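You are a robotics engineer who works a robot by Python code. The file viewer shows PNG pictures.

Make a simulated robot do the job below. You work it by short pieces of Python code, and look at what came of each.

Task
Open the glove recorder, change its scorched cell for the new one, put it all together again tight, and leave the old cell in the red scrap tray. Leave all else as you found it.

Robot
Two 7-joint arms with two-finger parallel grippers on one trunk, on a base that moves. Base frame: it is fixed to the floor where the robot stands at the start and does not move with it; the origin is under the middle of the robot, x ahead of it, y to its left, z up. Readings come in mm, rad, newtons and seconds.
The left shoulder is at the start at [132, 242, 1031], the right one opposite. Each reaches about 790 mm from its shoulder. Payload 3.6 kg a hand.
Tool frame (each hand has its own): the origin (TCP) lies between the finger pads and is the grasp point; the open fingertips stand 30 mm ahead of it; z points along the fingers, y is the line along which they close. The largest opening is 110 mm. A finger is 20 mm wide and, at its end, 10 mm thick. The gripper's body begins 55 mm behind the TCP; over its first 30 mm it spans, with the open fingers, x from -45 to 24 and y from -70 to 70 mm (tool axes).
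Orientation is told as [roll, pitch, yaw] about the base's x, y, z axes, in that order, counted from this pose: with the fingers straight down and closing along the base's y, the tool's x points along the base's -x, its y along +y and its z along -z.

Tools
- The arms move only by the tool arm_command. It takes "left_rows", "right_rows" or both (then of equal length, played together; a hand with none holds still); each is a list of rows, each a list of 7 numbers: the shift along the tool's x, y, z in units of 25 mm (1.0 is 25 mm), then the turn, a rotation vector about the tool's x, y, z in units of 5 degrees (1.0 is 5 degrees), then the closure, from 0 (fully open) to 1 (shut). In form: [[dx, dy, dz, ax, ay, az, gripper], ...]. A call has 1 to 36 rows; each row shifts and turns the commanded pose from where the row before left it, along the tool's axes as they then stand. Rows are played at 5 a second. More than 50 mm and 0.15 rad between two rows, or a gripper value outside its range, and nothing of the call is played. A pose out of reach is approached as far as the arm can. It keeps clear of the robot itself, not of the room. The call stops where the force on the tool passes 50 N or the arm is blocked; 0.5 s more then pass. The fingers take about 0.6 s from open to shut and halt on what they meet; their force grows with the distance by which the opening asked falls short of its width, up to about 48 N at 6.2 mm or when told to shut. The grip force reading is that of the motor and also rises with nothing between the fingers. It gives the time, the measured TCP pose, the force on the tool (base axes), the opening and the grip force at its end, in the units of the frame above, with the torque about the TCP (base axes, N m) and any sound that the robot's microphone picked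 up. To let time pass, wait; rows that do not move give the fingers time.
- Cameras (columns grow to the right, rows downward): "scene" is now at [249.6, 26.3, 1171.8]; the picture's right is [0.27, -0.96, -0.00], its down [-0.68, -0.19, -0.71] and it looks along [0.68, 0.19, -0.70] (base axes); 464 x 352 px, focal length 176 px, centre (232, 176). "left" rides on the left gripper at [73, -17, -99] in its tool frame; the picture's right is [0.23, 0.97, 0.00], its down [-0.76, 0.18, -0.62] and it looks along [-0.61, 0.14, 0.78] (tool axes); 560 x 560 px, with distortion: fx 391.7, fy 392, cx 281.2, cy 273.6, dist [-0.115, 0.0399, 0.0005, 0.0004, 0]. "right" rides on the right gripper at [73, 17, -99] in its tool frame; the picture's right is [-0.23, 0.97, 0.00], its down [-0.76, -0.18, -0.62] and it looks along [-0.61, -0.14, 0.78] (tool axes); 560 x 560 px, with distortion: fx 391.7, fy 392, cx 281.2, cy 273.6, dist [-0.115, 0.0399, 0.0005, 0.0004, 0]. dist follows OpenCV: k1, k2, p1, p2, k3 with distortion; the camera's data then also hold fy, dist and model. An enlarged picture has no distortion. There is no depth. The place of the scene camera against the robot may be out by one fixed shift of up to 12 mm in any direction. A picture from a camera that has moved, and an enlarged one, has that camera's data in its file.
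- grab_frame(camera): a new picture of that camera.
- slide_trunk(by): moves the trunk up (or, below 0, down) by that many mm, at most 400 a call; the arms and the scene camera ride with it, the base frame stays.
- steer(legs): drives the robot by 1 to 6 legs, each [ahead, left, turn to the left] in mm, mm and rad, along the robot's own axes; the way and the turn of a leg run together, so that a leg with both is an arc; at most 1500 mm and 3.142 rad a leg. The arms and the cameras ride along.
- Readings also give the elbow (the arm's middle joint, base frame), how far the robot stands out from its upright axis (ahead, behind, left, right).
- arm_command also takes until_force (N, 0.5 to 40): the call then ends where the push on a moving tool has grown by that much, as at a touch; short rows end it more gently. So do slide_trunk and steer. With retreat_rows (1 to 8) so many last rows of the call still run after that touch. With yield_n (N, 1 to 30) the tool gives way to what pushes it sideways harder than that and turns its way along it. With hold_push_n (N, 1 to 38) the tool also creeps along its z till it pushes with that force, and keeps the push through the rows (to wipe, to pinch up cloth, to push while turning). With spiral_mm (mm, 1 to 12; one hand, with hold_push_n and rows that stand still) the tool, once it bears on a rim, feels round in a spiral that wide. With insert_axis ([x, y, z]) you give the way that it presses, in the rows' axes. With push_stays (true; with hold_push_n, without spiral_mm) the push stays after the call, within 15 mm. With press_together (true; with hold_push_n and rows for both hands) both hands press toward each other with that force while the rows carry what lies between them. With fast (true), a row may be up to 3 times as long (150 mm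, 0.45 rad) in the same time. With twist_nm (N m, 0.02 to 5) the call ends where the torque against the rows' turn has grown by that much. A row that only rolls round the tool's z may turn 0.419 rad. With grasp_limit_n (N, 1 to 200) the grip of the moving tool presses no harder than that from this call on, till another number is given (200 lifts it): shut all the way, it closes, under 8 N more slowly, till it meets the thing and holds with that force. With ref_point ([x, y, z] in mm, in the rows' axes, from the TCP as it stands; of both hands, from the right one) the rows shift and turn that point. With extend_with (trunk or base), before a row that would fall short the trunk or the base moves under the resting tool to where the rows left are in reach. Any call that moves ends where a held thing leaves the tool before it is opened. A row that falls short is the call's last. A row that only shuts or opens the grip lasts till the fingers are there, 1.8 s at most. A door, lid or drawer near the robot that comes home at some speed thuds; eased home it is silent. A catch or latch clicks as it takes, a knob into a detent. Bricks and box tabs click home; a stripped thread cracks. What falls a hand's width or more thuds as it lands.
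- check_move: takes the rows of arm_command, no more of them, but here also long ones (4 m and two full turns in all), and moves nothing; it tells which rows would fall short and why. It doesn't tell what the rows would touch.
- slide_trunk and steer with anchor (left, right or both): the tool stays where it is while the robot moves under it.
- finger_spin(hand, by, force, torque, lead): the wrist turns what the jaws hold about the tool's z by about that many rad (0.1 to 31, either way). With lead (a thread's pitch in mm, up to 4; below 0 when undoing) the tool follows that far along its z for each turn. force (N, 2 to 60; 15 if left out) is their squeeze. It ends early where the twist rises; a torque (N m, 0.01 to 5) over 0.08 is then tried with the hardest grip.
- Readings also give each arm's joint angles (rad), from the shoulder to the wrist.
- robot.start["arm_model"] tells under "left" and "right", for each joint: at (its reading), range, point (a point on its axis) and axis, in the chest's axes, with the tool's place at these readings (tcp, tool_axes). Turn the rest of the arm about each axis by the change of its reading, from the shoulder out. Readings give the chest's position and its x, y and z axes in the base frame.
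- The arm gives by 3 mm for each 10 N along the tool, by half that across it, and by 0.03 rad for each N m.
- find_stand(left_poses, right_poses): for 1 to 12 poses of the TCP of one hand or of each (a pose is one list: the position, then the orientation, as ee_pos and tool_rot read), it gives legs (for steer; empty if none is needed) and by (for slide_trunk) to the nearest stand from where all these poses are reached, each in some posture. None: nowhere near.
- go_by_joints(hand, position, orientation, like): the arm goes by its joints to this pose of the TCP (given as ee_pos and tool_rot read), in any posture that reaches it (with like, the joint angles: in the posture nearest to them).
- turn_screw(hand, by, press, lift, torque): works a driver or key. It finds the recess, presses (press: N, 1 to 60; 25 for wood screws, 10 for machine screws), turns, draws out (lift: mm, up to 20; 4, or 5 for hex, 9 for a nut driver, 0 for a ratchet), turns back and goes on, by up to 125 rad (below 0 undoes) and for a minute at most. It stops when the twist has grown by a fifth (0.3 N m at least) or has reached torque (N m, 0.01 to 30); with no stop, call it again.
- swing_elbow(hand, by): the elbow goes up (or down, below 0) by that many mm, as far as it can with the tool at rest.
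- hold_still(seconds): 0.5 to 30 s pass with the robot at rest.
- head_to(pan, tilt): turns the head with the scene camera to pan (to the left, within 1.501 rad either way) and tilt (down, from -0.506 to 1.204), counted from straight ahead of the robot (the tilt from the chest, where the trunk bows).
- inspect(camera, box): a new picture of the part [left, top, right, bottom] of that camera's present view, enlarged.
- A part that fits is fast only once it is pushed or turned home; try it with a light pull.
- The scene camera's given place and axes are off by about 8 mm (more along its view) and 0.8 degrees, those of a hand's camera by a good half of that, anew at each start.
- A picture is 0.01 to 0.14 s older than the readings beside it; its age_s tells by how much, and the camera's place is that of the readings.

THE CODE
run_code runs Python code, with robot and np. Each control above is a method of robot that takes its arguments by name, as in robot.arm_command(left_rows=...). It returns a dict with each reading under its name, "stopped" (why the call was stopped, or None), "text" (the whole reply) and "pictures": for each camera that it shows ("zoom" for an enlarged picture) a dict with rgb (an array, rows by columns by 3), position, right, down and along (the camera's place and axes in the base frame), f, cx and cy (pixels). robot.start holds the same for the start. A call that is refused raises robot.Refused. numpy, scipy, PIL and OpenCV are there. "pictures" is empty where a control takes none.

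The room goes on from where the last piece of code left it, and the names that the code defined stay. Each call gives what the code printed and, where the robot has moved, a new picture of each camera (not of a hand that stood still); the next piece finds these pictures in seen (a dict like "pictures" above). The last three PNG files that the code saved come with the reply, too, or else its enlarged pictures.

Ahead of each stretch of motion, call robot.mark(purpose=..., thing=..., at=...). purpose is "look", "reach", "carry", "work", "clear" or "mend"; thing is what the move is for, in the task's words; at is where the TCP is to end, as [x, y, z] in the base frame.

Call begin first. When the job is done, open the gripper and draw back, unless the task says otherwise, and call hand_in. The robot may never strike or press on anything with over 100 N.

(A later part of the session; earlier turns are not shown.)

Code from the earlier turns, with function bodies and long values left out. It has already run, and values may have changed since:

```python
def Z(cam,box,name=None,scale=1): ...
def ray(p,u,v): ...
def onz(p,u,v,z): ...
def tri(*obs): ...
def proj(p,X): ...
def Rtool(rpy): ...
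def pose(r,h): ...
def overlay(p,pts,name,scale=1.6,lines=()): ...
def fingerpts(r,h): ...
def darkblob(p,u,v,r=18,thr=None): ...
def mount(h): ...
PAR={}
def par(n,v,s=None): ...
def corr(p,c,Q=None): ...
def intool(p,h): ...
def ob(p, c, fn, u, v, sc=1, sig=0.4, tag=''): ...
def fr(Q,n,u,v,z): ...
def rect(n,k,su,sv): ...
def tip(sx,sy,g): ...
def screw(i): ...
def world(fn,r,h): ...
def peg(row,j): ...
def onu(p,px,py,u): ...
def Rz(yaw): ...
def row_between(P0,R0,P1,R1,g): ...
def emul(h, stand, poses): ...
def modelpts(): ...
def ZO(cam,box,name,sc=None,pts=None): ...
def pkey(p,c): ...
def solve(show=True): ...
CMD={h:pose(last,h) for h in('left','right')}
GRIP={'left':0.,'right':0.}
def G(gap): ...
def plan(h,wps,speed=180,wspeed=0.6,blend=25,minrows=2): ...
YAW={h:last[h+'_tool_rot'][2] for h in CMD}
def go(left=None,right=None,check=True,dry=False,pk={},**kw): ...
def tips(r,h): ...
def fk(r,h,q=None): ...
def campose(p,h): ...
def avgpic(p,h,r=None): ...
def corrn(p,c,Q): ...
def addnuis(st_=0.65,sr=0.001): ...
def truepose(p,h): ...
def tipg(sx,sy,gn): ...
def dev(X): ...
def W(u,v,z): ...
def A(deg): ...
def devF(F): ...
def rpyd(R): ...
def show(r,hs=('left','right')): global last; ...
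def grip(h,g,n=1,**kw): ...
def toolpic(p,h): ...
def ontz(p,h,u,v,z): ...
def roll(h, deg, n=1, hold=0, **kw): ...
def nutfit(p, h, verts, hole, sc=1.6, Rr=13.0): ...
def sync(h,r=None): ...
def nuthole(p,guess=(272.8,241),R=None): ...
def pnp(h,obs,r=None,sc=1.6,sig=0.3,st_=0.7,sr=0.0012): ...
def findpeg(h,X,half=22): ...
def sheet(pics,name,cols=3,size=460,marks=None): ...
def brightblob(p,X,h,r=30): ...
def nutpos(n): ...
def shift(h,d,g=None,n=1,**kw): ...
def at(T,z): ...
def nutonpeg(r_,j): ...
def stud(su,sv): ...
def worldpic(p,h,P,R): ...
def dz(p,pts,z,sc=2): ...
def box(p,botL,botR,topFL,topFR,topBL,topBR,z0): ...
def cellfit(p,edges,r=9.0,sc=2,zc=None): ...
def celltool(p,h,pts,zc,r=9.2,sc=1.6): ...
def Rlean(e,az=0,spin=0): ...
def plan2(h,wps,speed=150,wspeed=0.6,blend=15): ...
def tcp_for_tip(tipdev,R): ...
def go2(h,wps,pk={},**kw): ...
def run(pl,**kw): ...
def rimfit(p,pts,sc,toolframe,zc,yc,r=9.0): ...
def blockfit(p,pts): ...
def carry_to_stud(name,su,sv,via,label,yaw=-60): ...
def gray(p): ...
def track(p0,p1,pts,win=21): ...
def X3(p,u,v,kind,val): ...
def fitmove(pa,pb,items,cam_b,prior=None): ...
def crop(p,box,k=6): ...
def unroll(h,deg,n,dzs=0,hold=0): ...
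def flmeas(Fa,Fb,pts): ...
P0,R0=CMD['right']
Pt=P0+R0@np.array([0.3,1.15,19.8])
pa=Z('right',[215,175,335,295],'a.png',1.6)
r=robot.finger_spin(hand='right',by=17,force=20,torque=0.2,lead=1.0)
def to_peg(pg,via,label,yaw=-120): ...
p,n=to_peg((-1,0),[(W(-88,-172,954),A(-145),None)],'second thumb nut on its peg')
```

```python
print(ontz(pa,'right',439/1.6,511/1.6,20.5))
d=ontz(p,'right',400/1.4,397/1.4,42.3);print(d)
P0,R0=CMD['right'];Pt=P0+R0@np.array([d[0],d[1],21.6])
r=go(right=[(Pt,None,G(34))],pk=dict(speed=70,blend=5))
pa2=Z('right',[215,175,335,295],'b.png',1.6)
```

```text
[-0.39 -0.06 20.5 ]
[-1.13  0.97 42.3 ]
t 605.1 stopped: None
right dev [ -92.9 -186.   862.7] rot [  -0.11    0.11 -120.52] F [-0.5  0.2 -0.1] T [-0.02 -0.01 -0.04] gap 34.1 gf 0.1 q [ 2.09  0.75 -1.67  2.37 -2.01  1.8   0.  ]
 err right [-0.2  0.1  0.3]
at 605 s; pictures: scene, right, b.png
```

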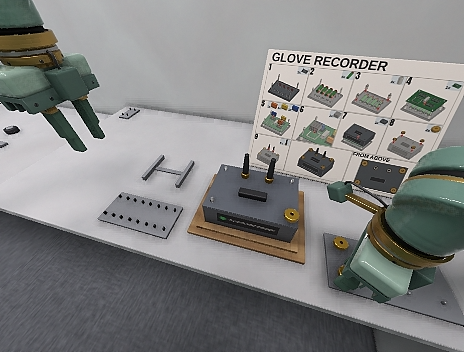

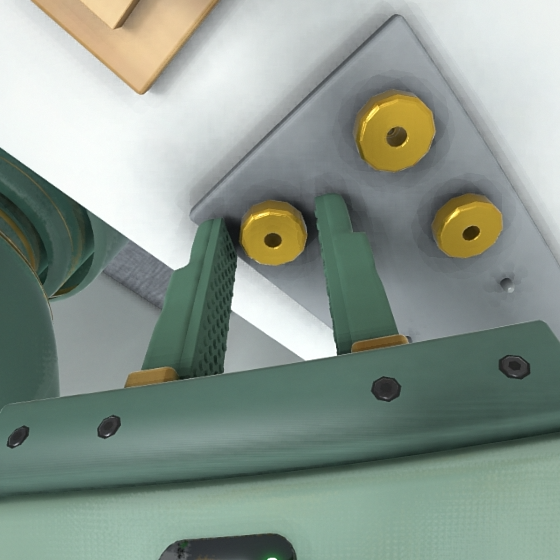

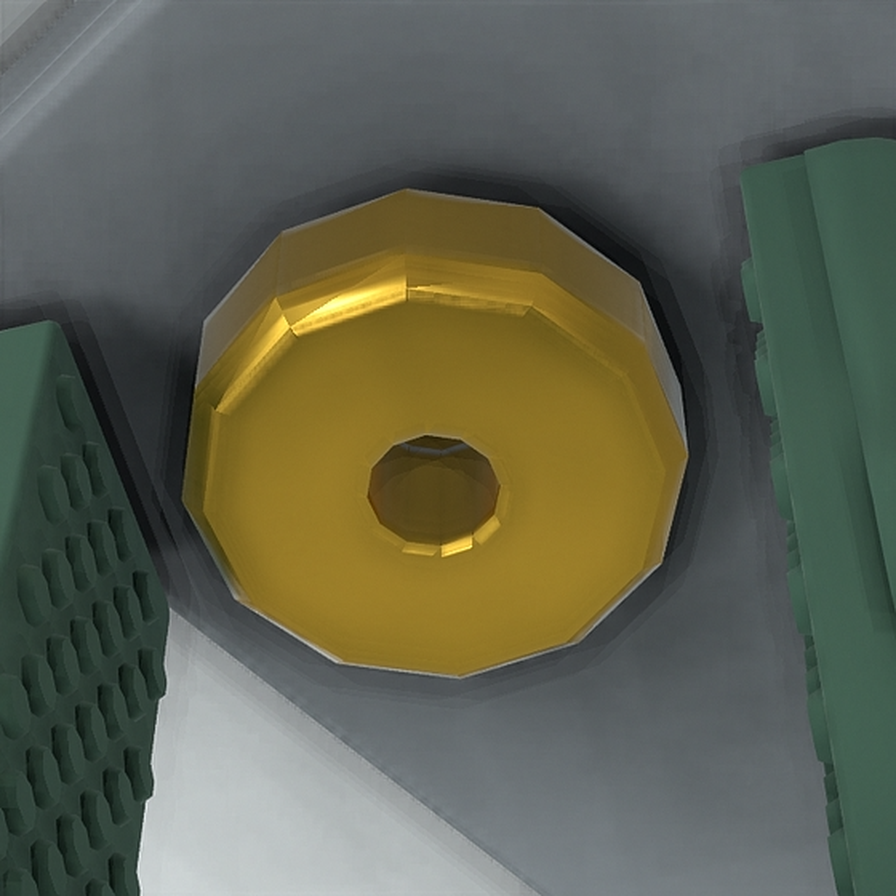

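```python
nutfit(pa2,'right',[(184,500),(232,594),(337,661),(459,677),(575,641),(662,560),(686,460),(643,342),(541,272),(407,254),(276,296),(195,385)],(434,489))
print(ontz(pa2,'right',434/1.6,489/1.6,20.8), ontz(pa2,'right',442/1.6,503/1.6,20.8))
c=dev(CMD['right'][0]);n=dev(stud(1,1))
via=[(W(-88,-165,960),A(-108),None),(W(-10,0,1005),A(-80),None),(W(n[0]-4,n[1]-2,1000),A(-62),None)]
go(right=[(W(c[0],c[1],905),None,None)]+via+[(W(n[0],n[1],958),A(-60),None)],pk=dict(blend=15,speed=160),dry=True)
```

```text
centre in tool [-0.49 -0.37 22.75] radii [12.93 12.86 12.71 12.7  12.65 12.88 12.93 13.29 13.29 13.23 13.28 13.23] angles [ 8.8  10.32  8.54  8.21  7.72  6.36  8.08  5.44  7.34  8.59  8.66  9.7 ]
[ 0.77 -0.03 20.8 ] [-0.15  0.15 20.8 ]
15 rows every row is in reach
at 605 s; pictures: scene
```

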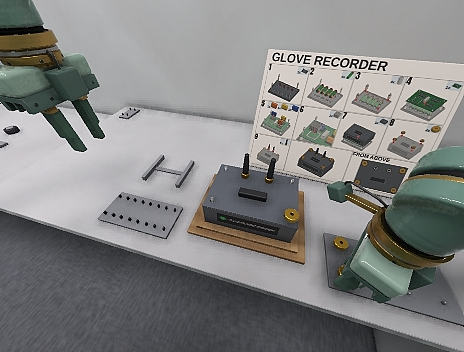

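```python
via=[(W(-88,-165,962),A(-108),None),(W(-12,2,1010),A(-80),None),(W(n[0]-2,n[1]+1,1008),A(-62),None)]
p,n=carry_to_stud('BL',1,1,via,'second thumb nut to the back left stud')
pa2=Z('right',[215,175,335,295],'b.png',1.6)
print(n)
```

```text
t 606.3 stopped: None
right dev [ -93.  -186.2  862.6] rot [   0.11    0.34 -120.41] F [-0.4 -0.7  2. ] T [-0.01  0.03 -0.05] gap 23.2 gf 23.0 q [ 2.09  0.75 -1.67  2.37 -2.01  1.8   0.  ]
left_mean force: [-0.07, -0.25, 0.17] | right_mean force: [-0.07, -0.17, 0.13]
{'left_mean force': [-0.07, -0.25, 0.17], 'right_mean force': [-0.07, -0.17, 0.13]}
t 609.8 stopped: None
right dev [ 44.3  73.1 957.2] rot [  0.11  -0.06 -60.3 ] F [-0.5 -0.7 -0.9] T [ 0.01  0.04 -0.02] gap 23.2 gf 23.3 q [ 2.28 -0.22 -1.72  1.03 -1.75  1.92 -1.48]
 err right [-1.7 -0.8 -0.8]
[ 44.96  73.62 956.74] [  0.13  -0.15 -60.35]
[ 46.02  73.89 905.  ]
at 610 s; pictures: scene, right, a.png, b.png
```

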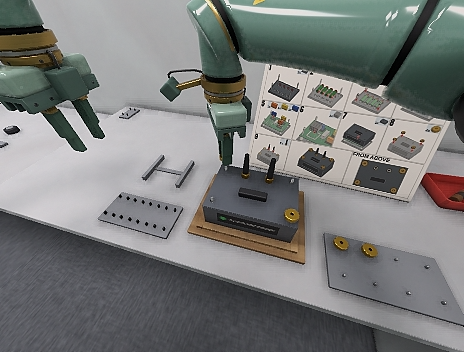

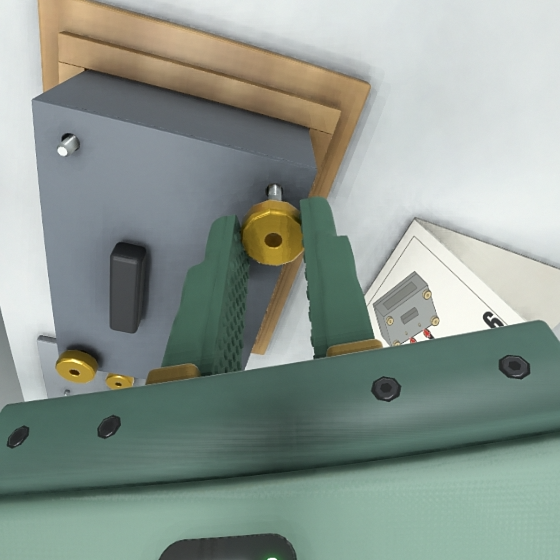

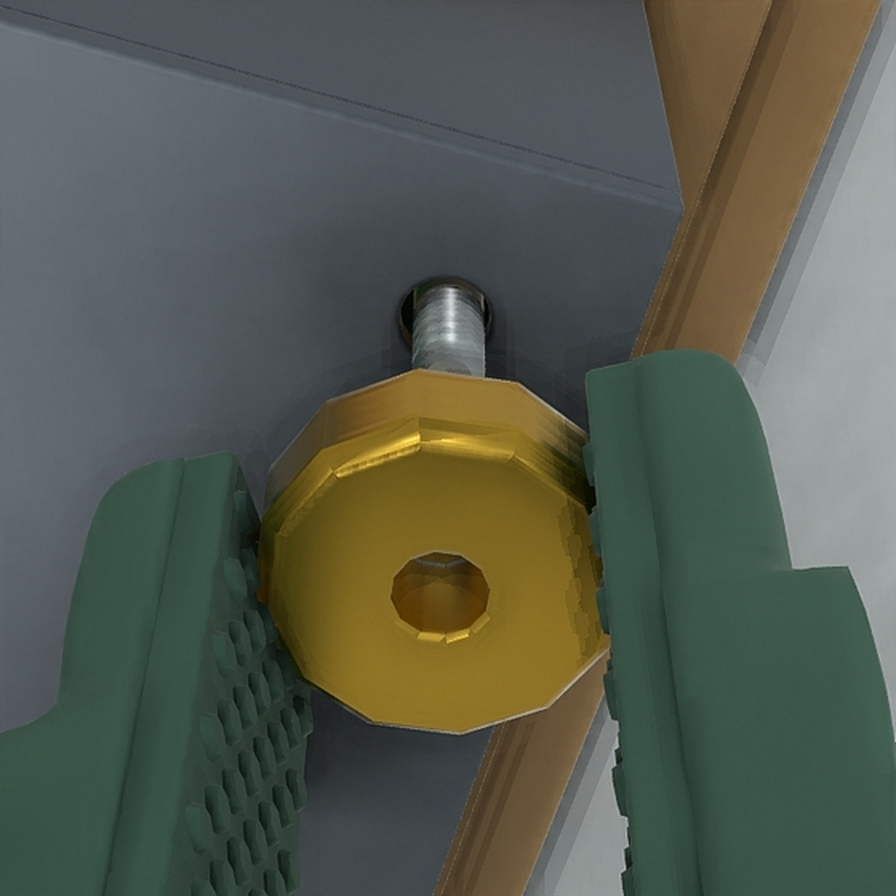

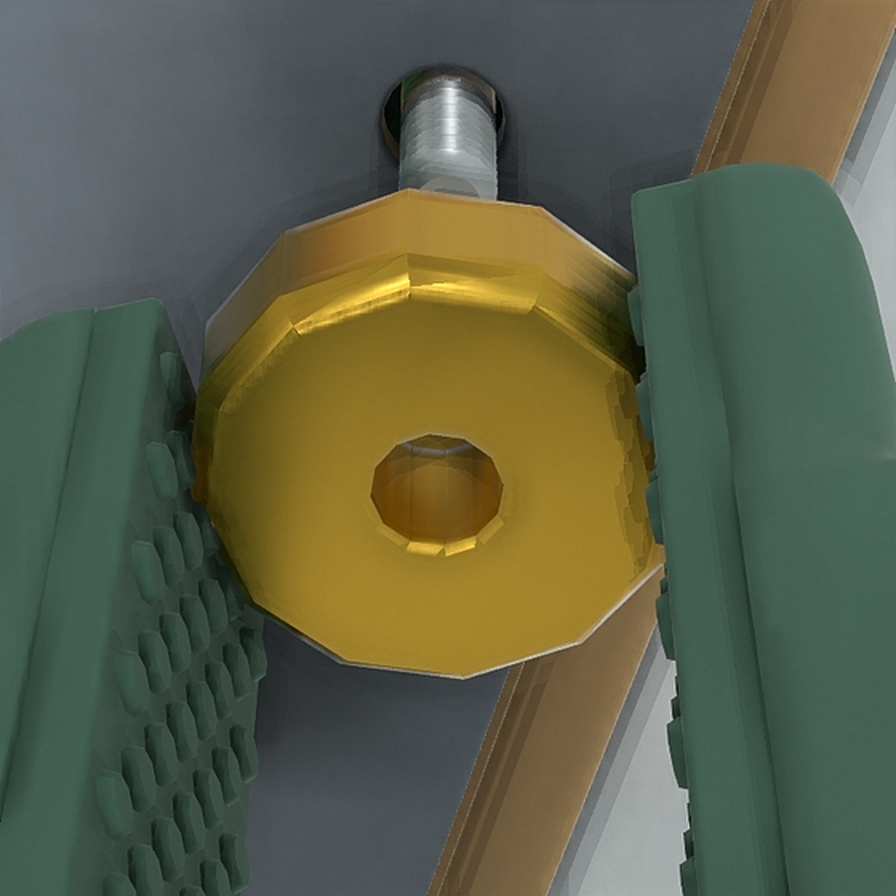

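```python
pFL=Z('right',[20,100,120,200],'a.png',1.6)
pFR=Z('right',[35,325,135,425],'b.png',1.6)
```

```text
at 610 s; pictures: a.png, b.png
```

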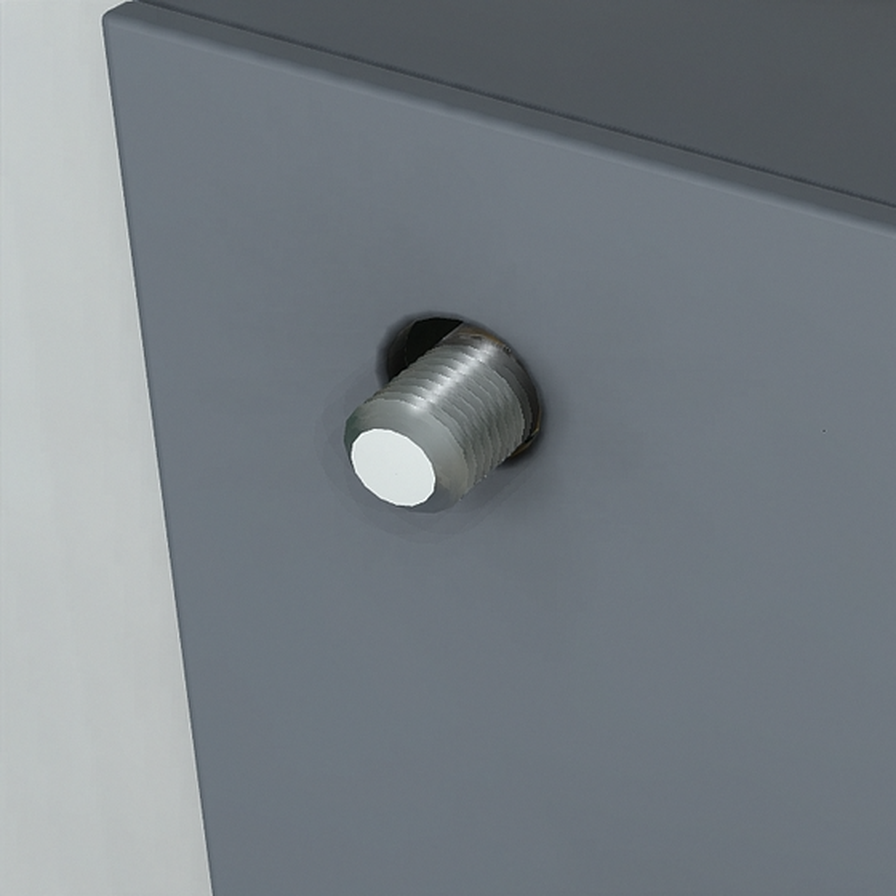

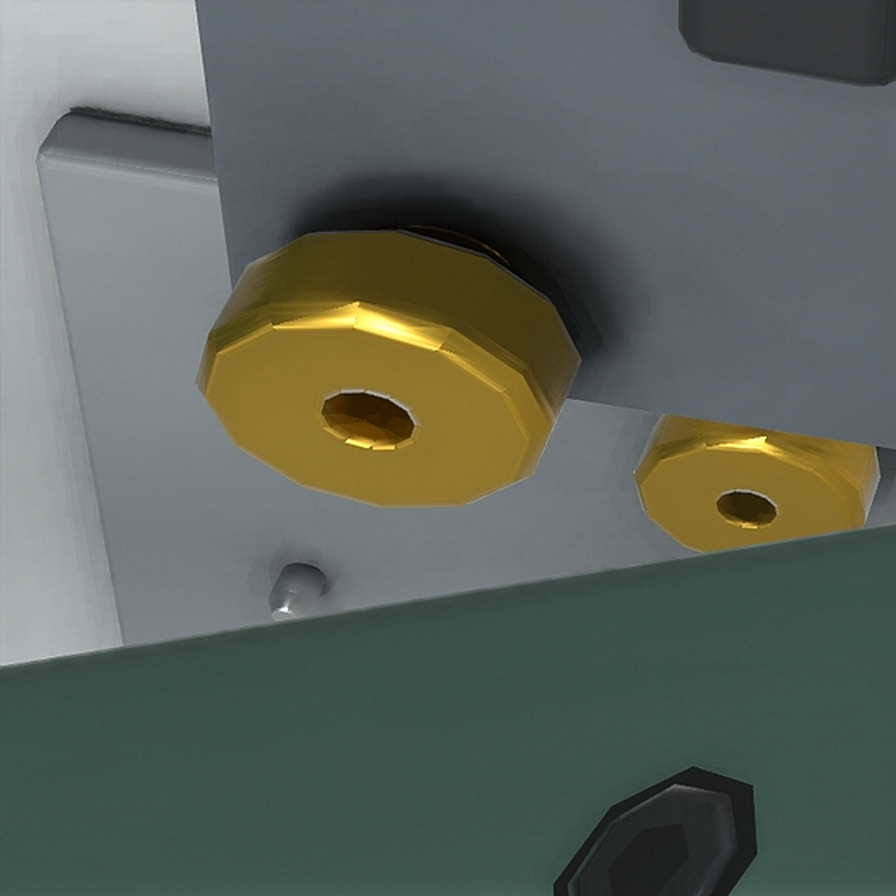

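```python
S=lambda su,sv,z=904.5: at(stud(su,sv),z)
P,R=pnp('right',[(pa2,S(1,1),448,200),(pFL,S(-1,1),393,467),(pFR,S(-1,-1,909.3),369,418)])
print('stud in tool',R.T@(S(1,1)-P))
for z in (52,52.5,53): print(ontz(pa2,'right',448/1.6,200/1.6,z))
for z in (20.8,21.5): print('nut',ontz(pa2,'right',437/1.6,489/1.6,z))
```

```text
pnp [ 45.22  74.72 958.38] [  0.12  -0.14 -60.42] cmd [ 46.02  73.89 958.  ] res [ 0.4  1.1  0.2 -1.4 -0.5  0.6]
stud in tool [-0.99  0.18 53.88]
[ 0.16  0.42 52.  ]
[-0.1   0.36 52.5 ]
[-0.36  0.29 53.  ]
nut [ 0.73  0.12 20.8 ]
nut [ 0.28 -0.   21.5 ]
at 610 s; pictures: none, as the robot has not moved
```

```python
def lower_nut(dx,dy,first=15):
    rows=[[dx/25*0.7,dy/25*0.7,first*0.5/25,0,0,0,1.0],[dx/25*0.3,dy/25*0.3,first*0.5/25,0,0,0,1.0]]+[[0,0,2.0/25,0,0,0,1.0]]*7
    r=robot.arm_command(right_rows=rows,until_force=4);show(r,['right'])
    q=Z('right',[215,175,335,295],'a.png',1.6)
    print(dev(campose(q,'right')[0]))
    return r,q
r,q=lower_nut(-1.0,0.25)
Z('scene',[205,150,255,190],'b.png',2);
```

```text
t 612.3 stopped: stopped in row 9 (right hand): the force on the tool changed by as much as was asked; the commanded pose now lies on the row's line, as far along as the tool got
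right dev [ 46.   73.1 933.1] rot [  0.06  -0.11 -60.36] F [-1.  -1.3  1.1] T [-0.01  0.05 -0.01] gap 23.2 gf 23.8 q [ 2.24 -0.21 -1.73  1.06 -1.76  1.87 -1.44]
stopped in row 9 (right hand): the force on the tool changed by as much as was asked; the commanded pose now lies on the row's line, as far along as the tool got
{'stopped in row 9 (right hand)': "the force on the tool changed by as much as was asked; the commanded pose now lies on the row's line, as far along as the tool got"}
[ 46.35  73.24 931.87]
at 612 s; pictures: scene, right, a.png, b.png
```

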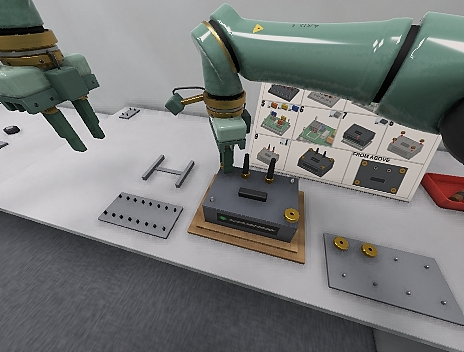

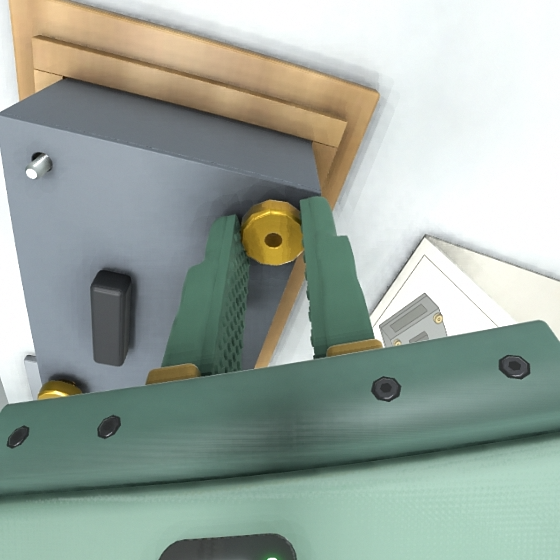

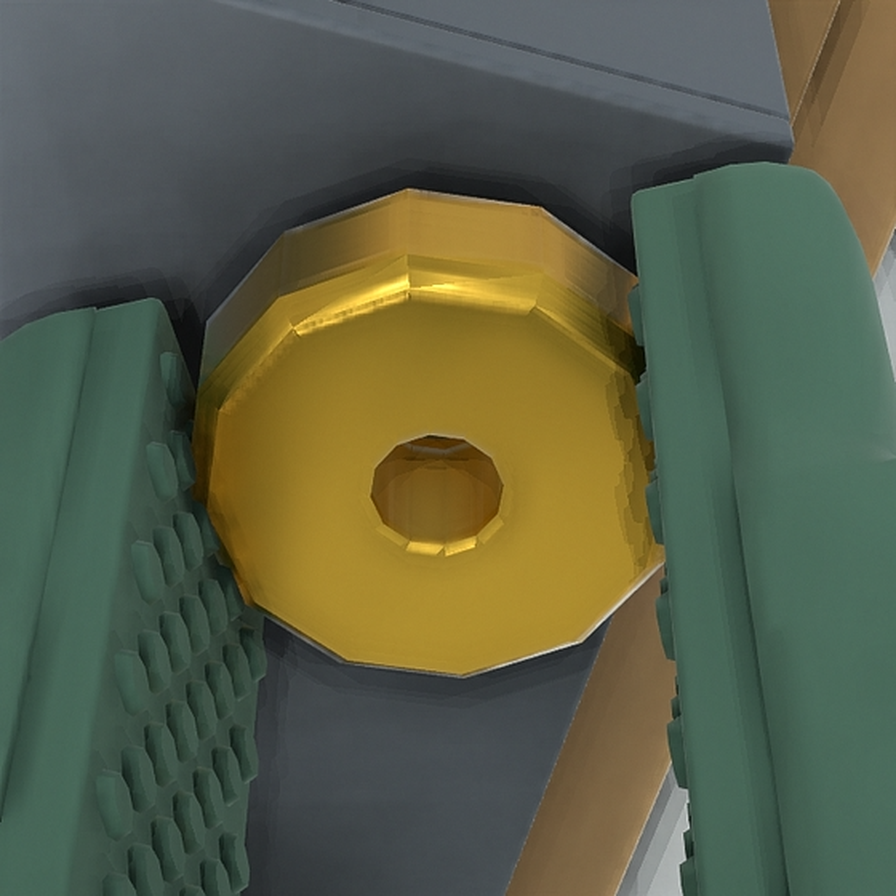

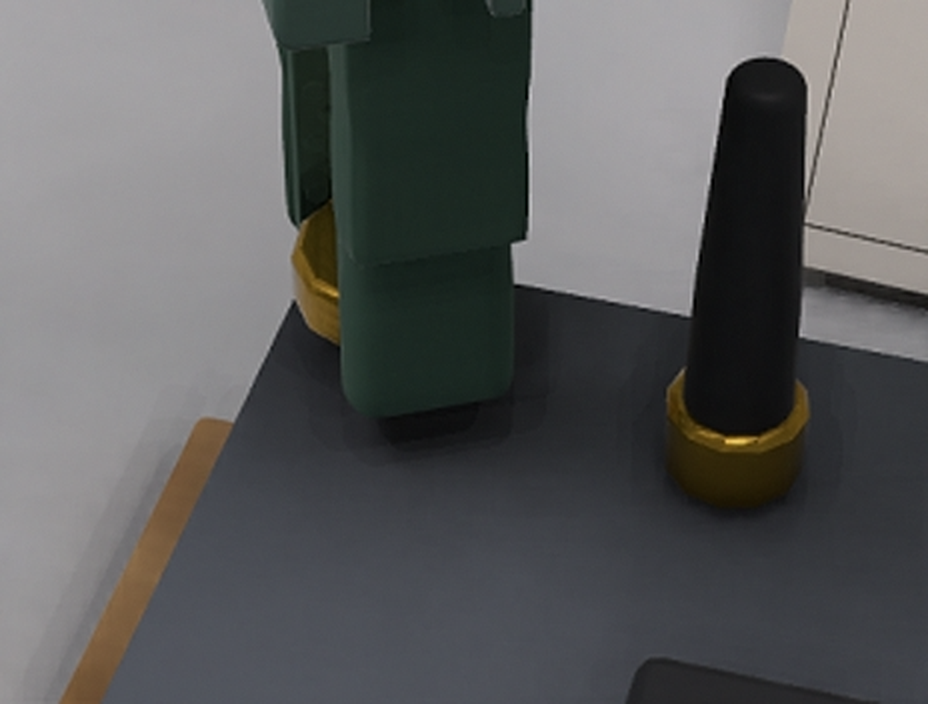

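```python
def spin_on(label,n):
    robot.mark(purpose='work',thing=label,at=list(W(n[0],n[1],930.5)))
    r=robot.arm_command(right_rows=[[0,0,0.9/25,0,0,0,1.0]]);show(r,['right'])
    r=robot.finger_spin(hand='right',by=25,force=20,torque=0.2,lead=1.0);show(r,['right'])
    return r,Z('right',[215,175,335,295],'a.png',1.6)
r,q=spin_on('back left thumb nut: run it down tight',n)
Z('scene',[205,150,255,190],'b.png',2);
```

```text
t 612.6 stopped: None
right dev [ 46.   73.1 933.1] rot [  0.06  -0.11 -60.36] F [-2.3 -0.9  2.2] T [ 0.03  0.07 -0.07] gap 23.2 gf 24.3 q [ 2.24 -0.21 -1.73  1.06 -1.76  1.87 -1.44]
t 676.2 stopped: the twist at the wrist rose to the torque asked for
right dev [ 46.6  74.2 930.1] rot [ -0.11   0.97 144.36] F [ 0.1 -0.5 -0.4] T [-0.02 -0.01  0.02] gap 36.4 gf 0.0 q [ 2.29 -0.22 -1.81  1.08 -1.66  1.79  1.3 ]
left_mean force: [0.12, 0.23, -0.05] | right_mean force: [0.3, 0.21, -0.5] | fingers rolled: 19.286 | strokes: 8 | stopped: the twist at the wrist rose to the torque asked for
{'left_mean force': [0.12, 0.23, -0.05], 'right_mean force': [0.3, 0.21, -0.5], 'fingers rolled': 19.286, 'strokes': 8}
at 676 s; pictures: scene, right, a.png, b.png
```

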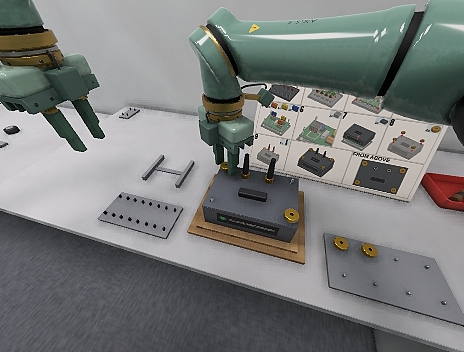

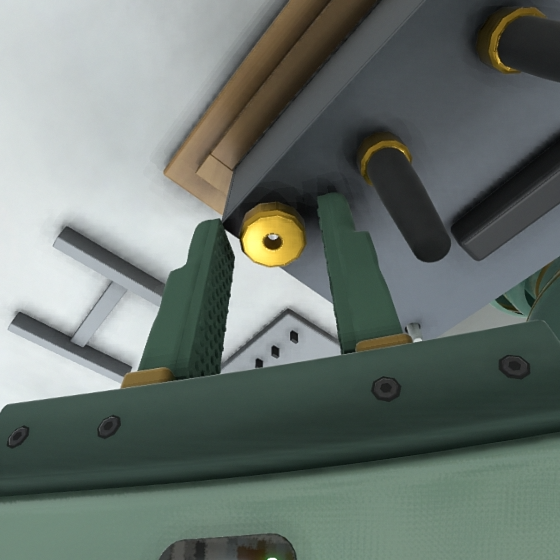

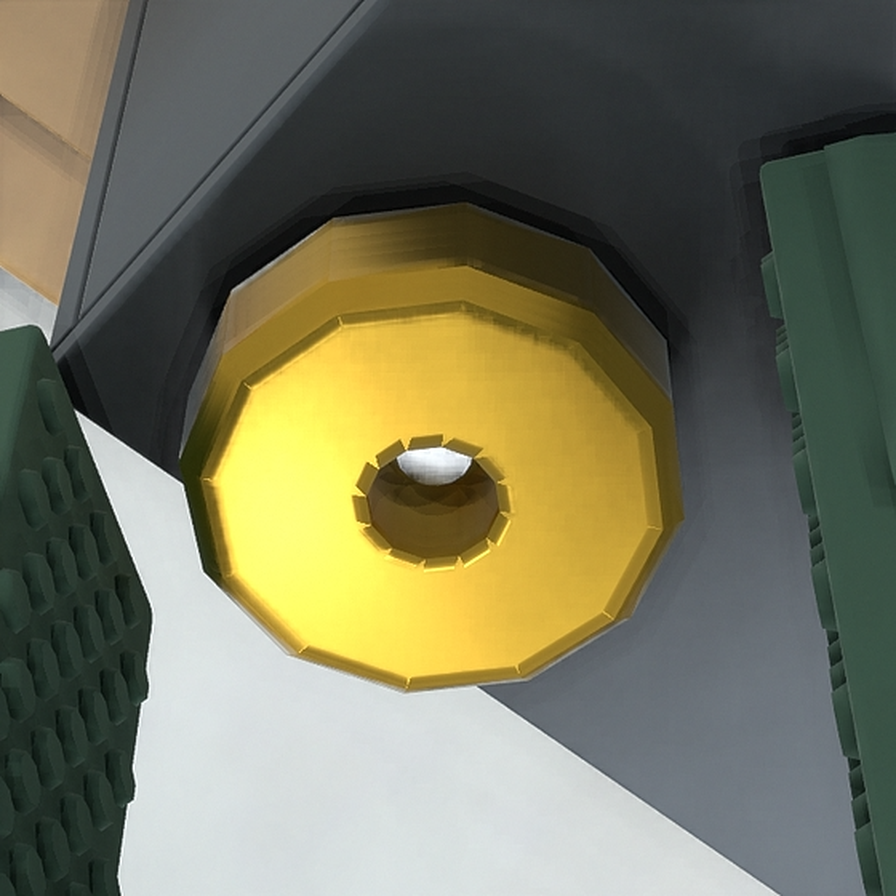

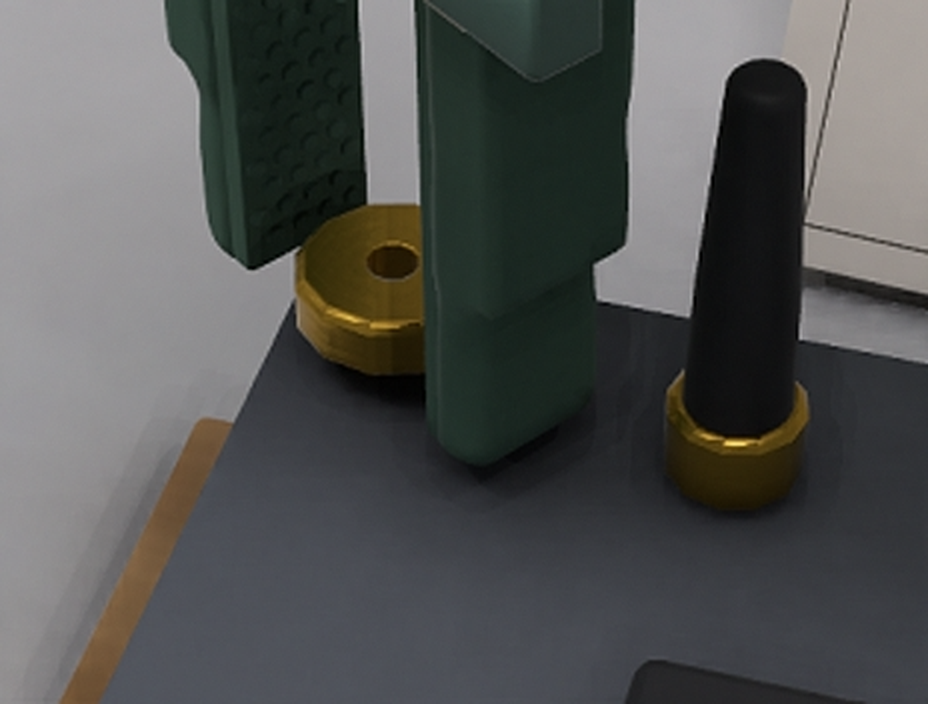

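```python
def resync(yawdeg,gap):
    sync('right')
    YAW['right']=YAW['right']+2*np.pi*np.round((A(yawdeg)-YAW['right'])/(2*np.pi));GRIP['right']=G(gap)
resync(-216,36.4)
c=dev(CMD['right'][0])
p,n=to_peg((1,0),[(W(c[0]-3,c[1],1003),A(-205),None),(W(-15,-40,1003),A(-168),None),(W(-36,-178,965),A(-132),None)],'third thumb nut on its peg')
```

```text
sync right [ 46.07  73.61 929.47] [ -0.08   0.99 144.32]
t 679.8 stopped: None
right dev [ -37.7 -186.1  884.1] rot [   0.29   -0.17 -120.18] F [0.  0.1 0.3] T [-0.   -0.02  0.01] gap 37.5 gf 0.1 q [ 2.33  0.68 -1.89  2.15 -1.8   1.63 -0.14]
 err right [-0.6 -1.5  0.1]
[ -36.03 -185.19  882.37] [   0.25   -0.26 -120.15]
at 680 s; pictures: scene, right, a.png
```

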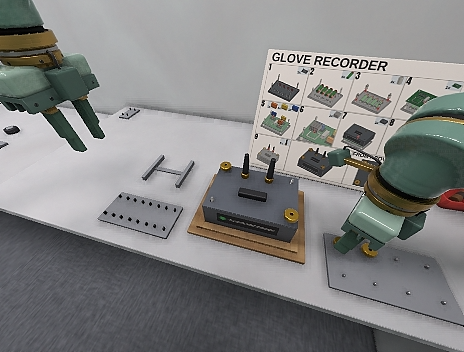

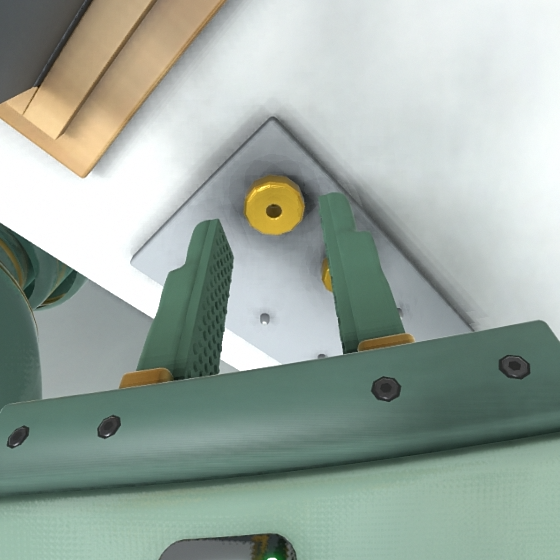

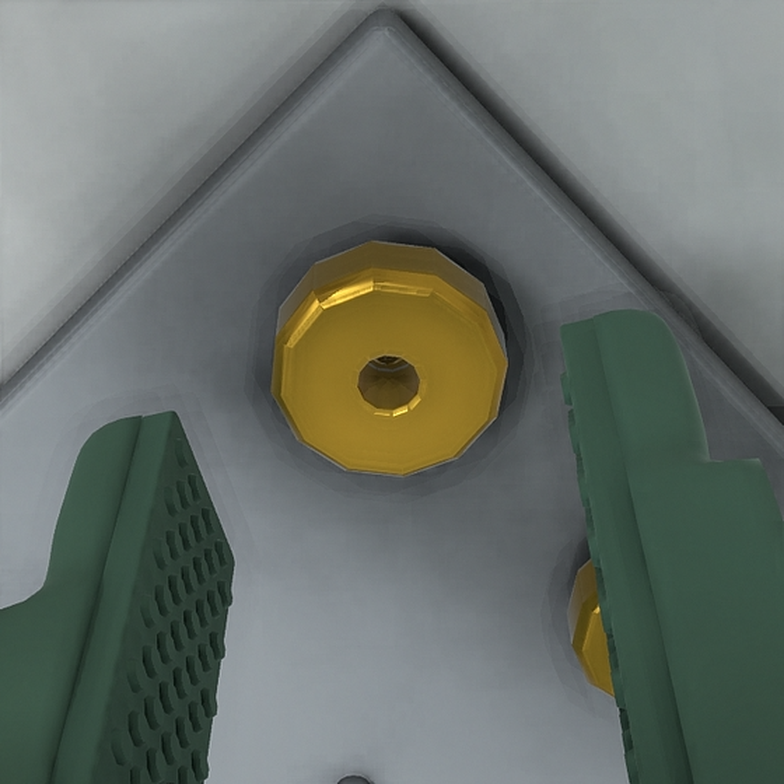

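```python
d=ontz(p,'right',389/1.4,383/1.4,42.0);print(d)
P0,R0=CMD['right'];Pt=P0+R0@np.array([d[0]+0.2,d[1],21.3])
r=go(right=[(Pt,None,G(34))],pk=dict(speed=70,blend=5))
pa3=Z('right',[215,175,335,295],'b.png',1.6)
```

```text
[ 1.    0.28 42.  ]
t 680.7 stopped: None
right dev [ -35.6 -184.4  862.6] rot [   0.17   -0.29 -120.18] F [-0.7  0.   0.9] T [ 0.01 -0.01  0.01] gap 35.6 gf 0.1 q [ 2.28  0.67 -1.91  2.15 -1.84  1.6  -0.11]
 err right [ 0.7 -0.7 -0.1]
at 681 s; pictures: scene, right, b.png
```

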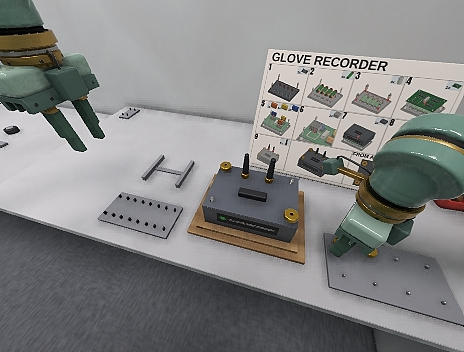

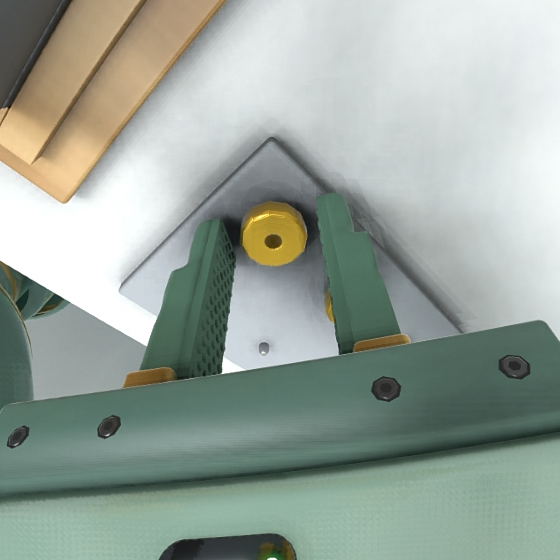

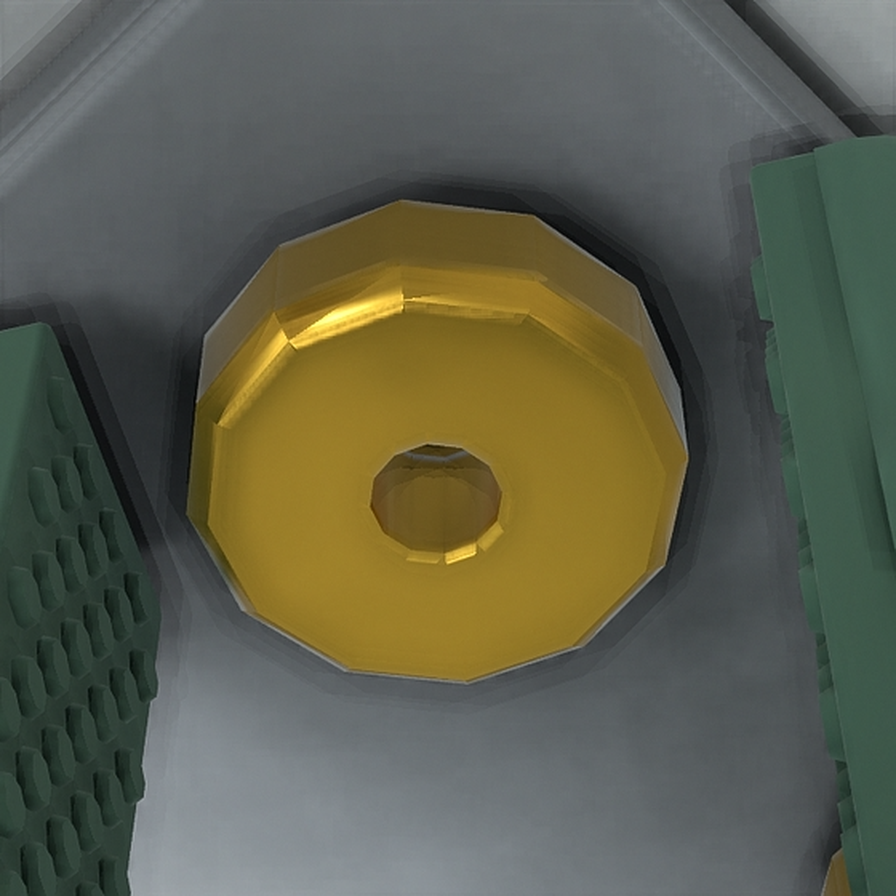

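```python
via=[(W(-39,-165,965),A(-108),None),(W(-46,60,966),A(-62),None)]
p,n=carry_to_stud('FL',-1,1,via,'third thumb nut to the front left stud')
pa3=Z('right',[215,175,335,295],'b.png',1.6)
print(n)
```

```text
t 681.9 stopped: None
right dev [ -36.  -184.1  862.4] rot [   0.34   -0.06 -120.12] F [-0.3  0.5  2.4] T [ 0.    0.02 -0.02] gap 24.6 gf 22.9 q [ 2.28  0.67 -1.91  2.16 -1.85  1.6  -0.11]
left_mean force: [0.1, -0.01, 0.02] | right_mean force: [-0.19, -0.16, 0.61]
{'left_mean force': [0.1, -0.01, 0.02], 'right_mean force': [-0.19, -0.16, 0.61]}
t 684.8 stopped: None
right dev [-46.7  74.3 957.4] rot [  0.17  -0.23 -59.96] F [-0.2 -0.5  0.1] T [-0.01  0.02  0.02] gap 24.6 gf 22.8 q [ 2.39 -0.14 -1.7   1.45 -1.6   1.74 -1.1 ]
 err right [-0.8  0.3 -0.6]
[-45.6   74.21 957.31] [  0.23  -0.37 -60.05]
[-45.94  73.94 905.  ]
at 685 s; pictures: scene, right, a.png, b.png
```

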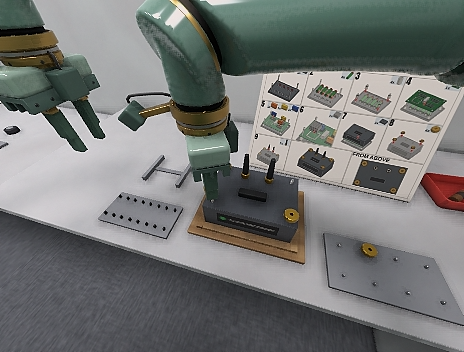

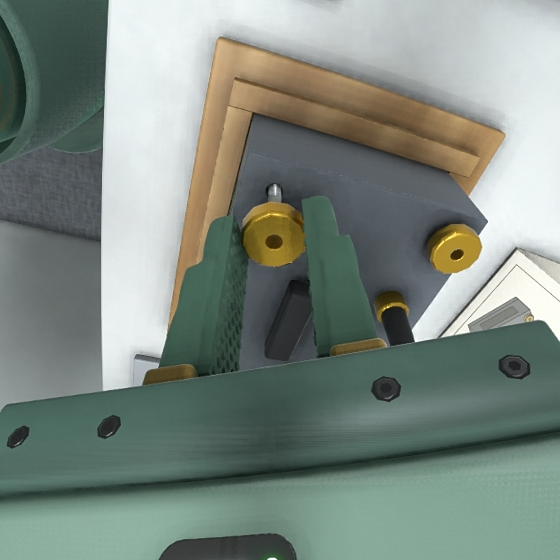

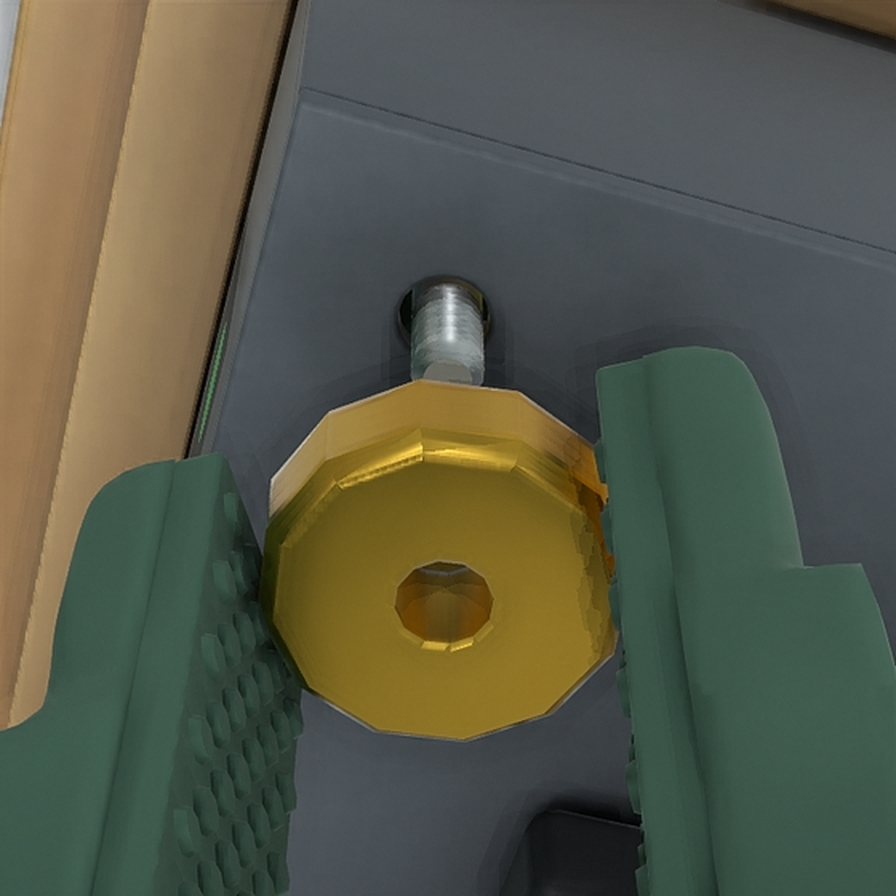

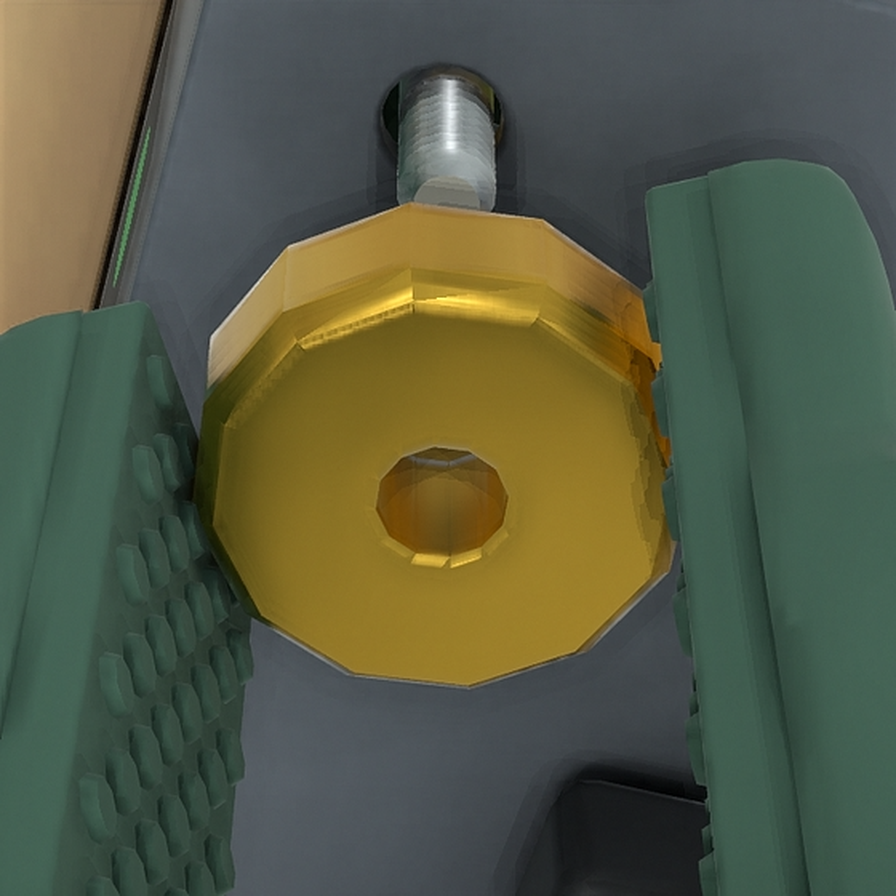

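```python
print([ontz(pa3,'right',446/1.6,202/1.6,z) for z in (52.5,53.2)],[ontz(pa3,'right',442/1.6,501/1.6,z) for z in (20.8,21.5)])
r,q=lower_nut(-0.15,0.0)
Z('scene',[190,175,240,215],'b.png',2);
```

```text
[array([-0.2 ,  0.21, 52.5 ]), array([-0.56,  0.12, 53.2 ])] [array([-0.03,  0.18, 20.8 ]), array([-0.49,  0.06, 21.5 ])]
t 687.2 stopped: stopped in row 9 (right hand): the force on the tool changed by as much as was asked; the commanded pose now lies on the row's line, as far along as the tool got
right dev [-45.6  74.  934.1] rot [  0.29  -0.23 -60.19] F [ 0.7  0.5 -0.1] T [ 0.01 -0.    0.  ] gap 24.6 gf 23.3 q [ 2.35 -0.14 -1.72  1.48 -1.62  1.7  -1.06]
stopped in row 9 (right hand): the force on the tool changed by as much as was asked; the commanded pose now lies on the row's line, as far along as the tool got
{'stopped in row 9 (right hand)': "the force on the tool changed by as much as was asked; the commanded pose now lies on the row's line, as far along as the tool got"}
[-45.53  74.45 932.34]
at 687 s; pictures: scene, right, a.png, b.png
```

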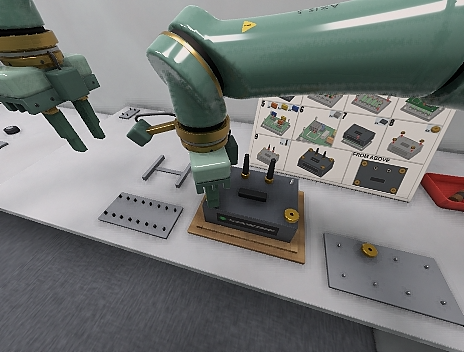

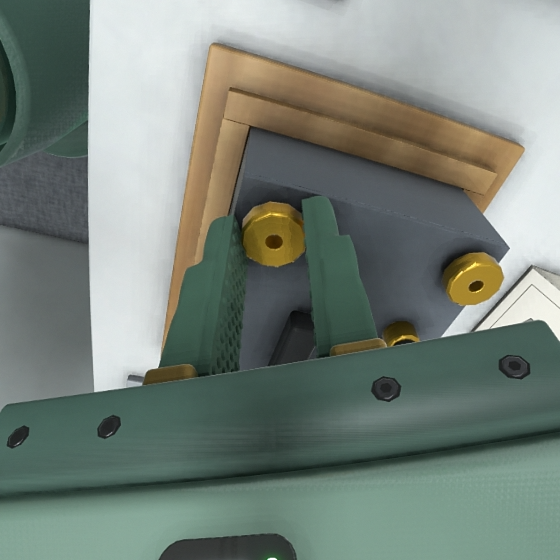

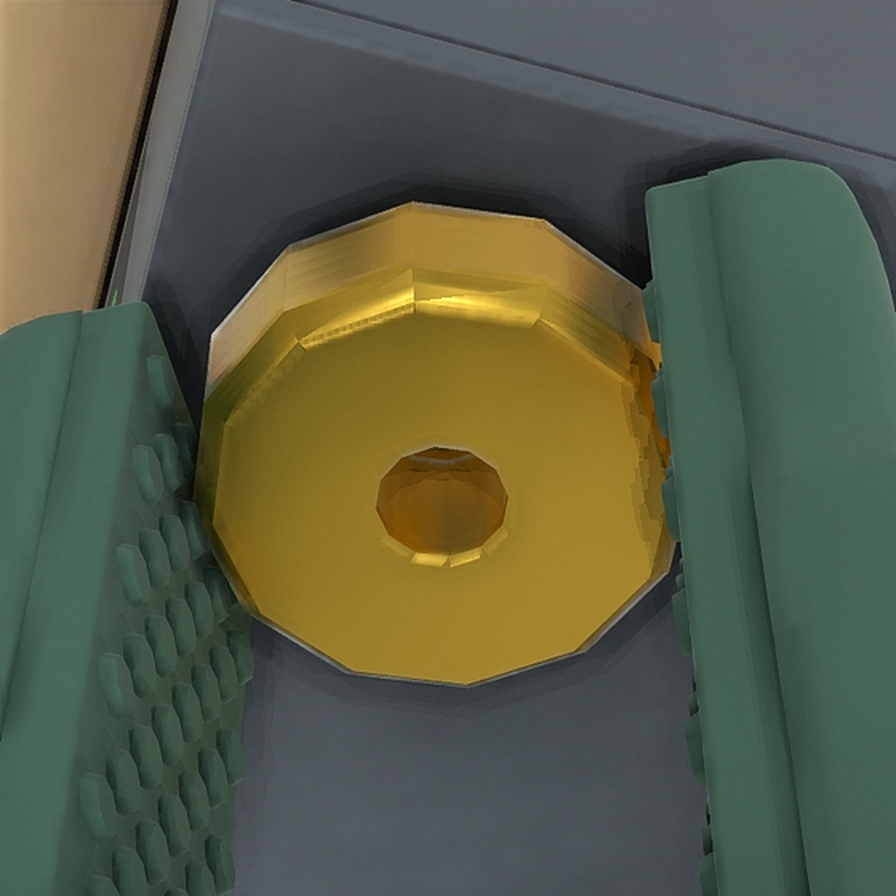

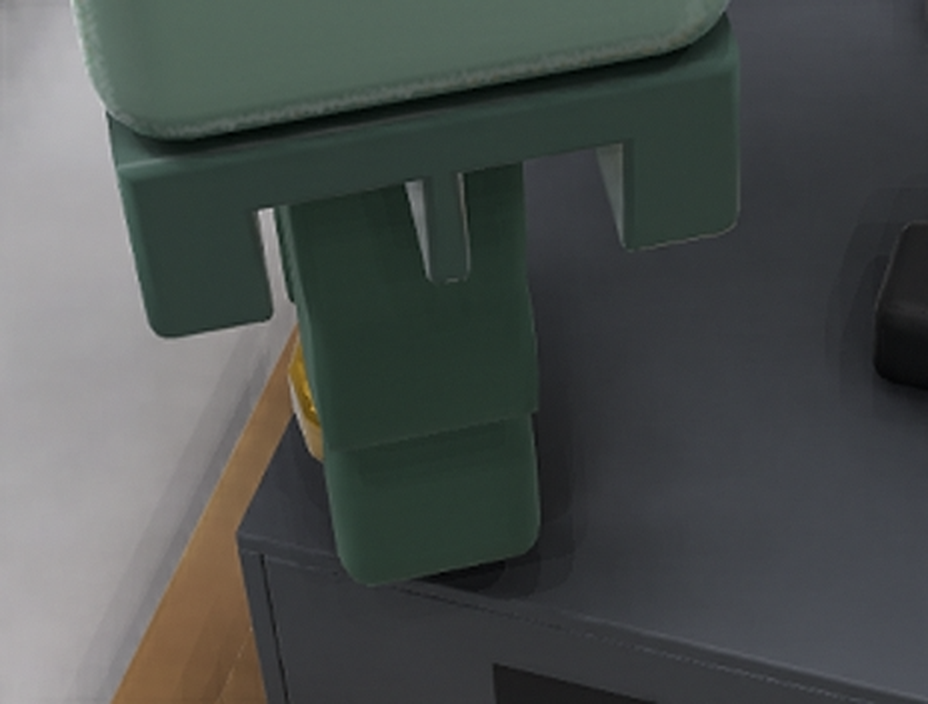

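```python
r,q=spin_on('front left thumb nut: run it down tight',n)
Z('scene',[190,175,240,215],'b.png',2);
```

```text
t 687.6 stopped: None
right dev [-45.6  74.  934.1] rot [  0.29  -0.23 -60.19] F [-1.8  0.9  1.9] T [ 0.04 -0.01 -0.01] gap 24.6 gf 22.8 q [ 2.35 -0.14 -1.72  1.48 -1.62  1.7  -1.06]
t 759.5 stopped: the twist at the wrist rose to the torque asked for
right dev [-46.4  74.  931.3] rot [   0.34   -0.46 -117.14] F [-0.7  0.2  0.5] T [ 0.02 -0.02  0.  ] gap 39.3 gf 0.0 q [ 2.36 -0.15 -1.75  1.48 -1.58  1.68 -0.07]
left_mean force: [-0.07, -0.03, 0.08] | right_mean force: [0.15, -0.07, -0.18] | fingers rolled: 19.443 | strokes: 9 | stopped: the twist at the wrist rose to the torque asked for
{'left_mean force': [-0.07, -0.03, 0.08], 'right_mean force': [0.15, -0.07, -0.18], 'fingers rolled': 19.443, 'strokes': 9}
at 759 s; pictures: scene, right, a.png, b.png
```

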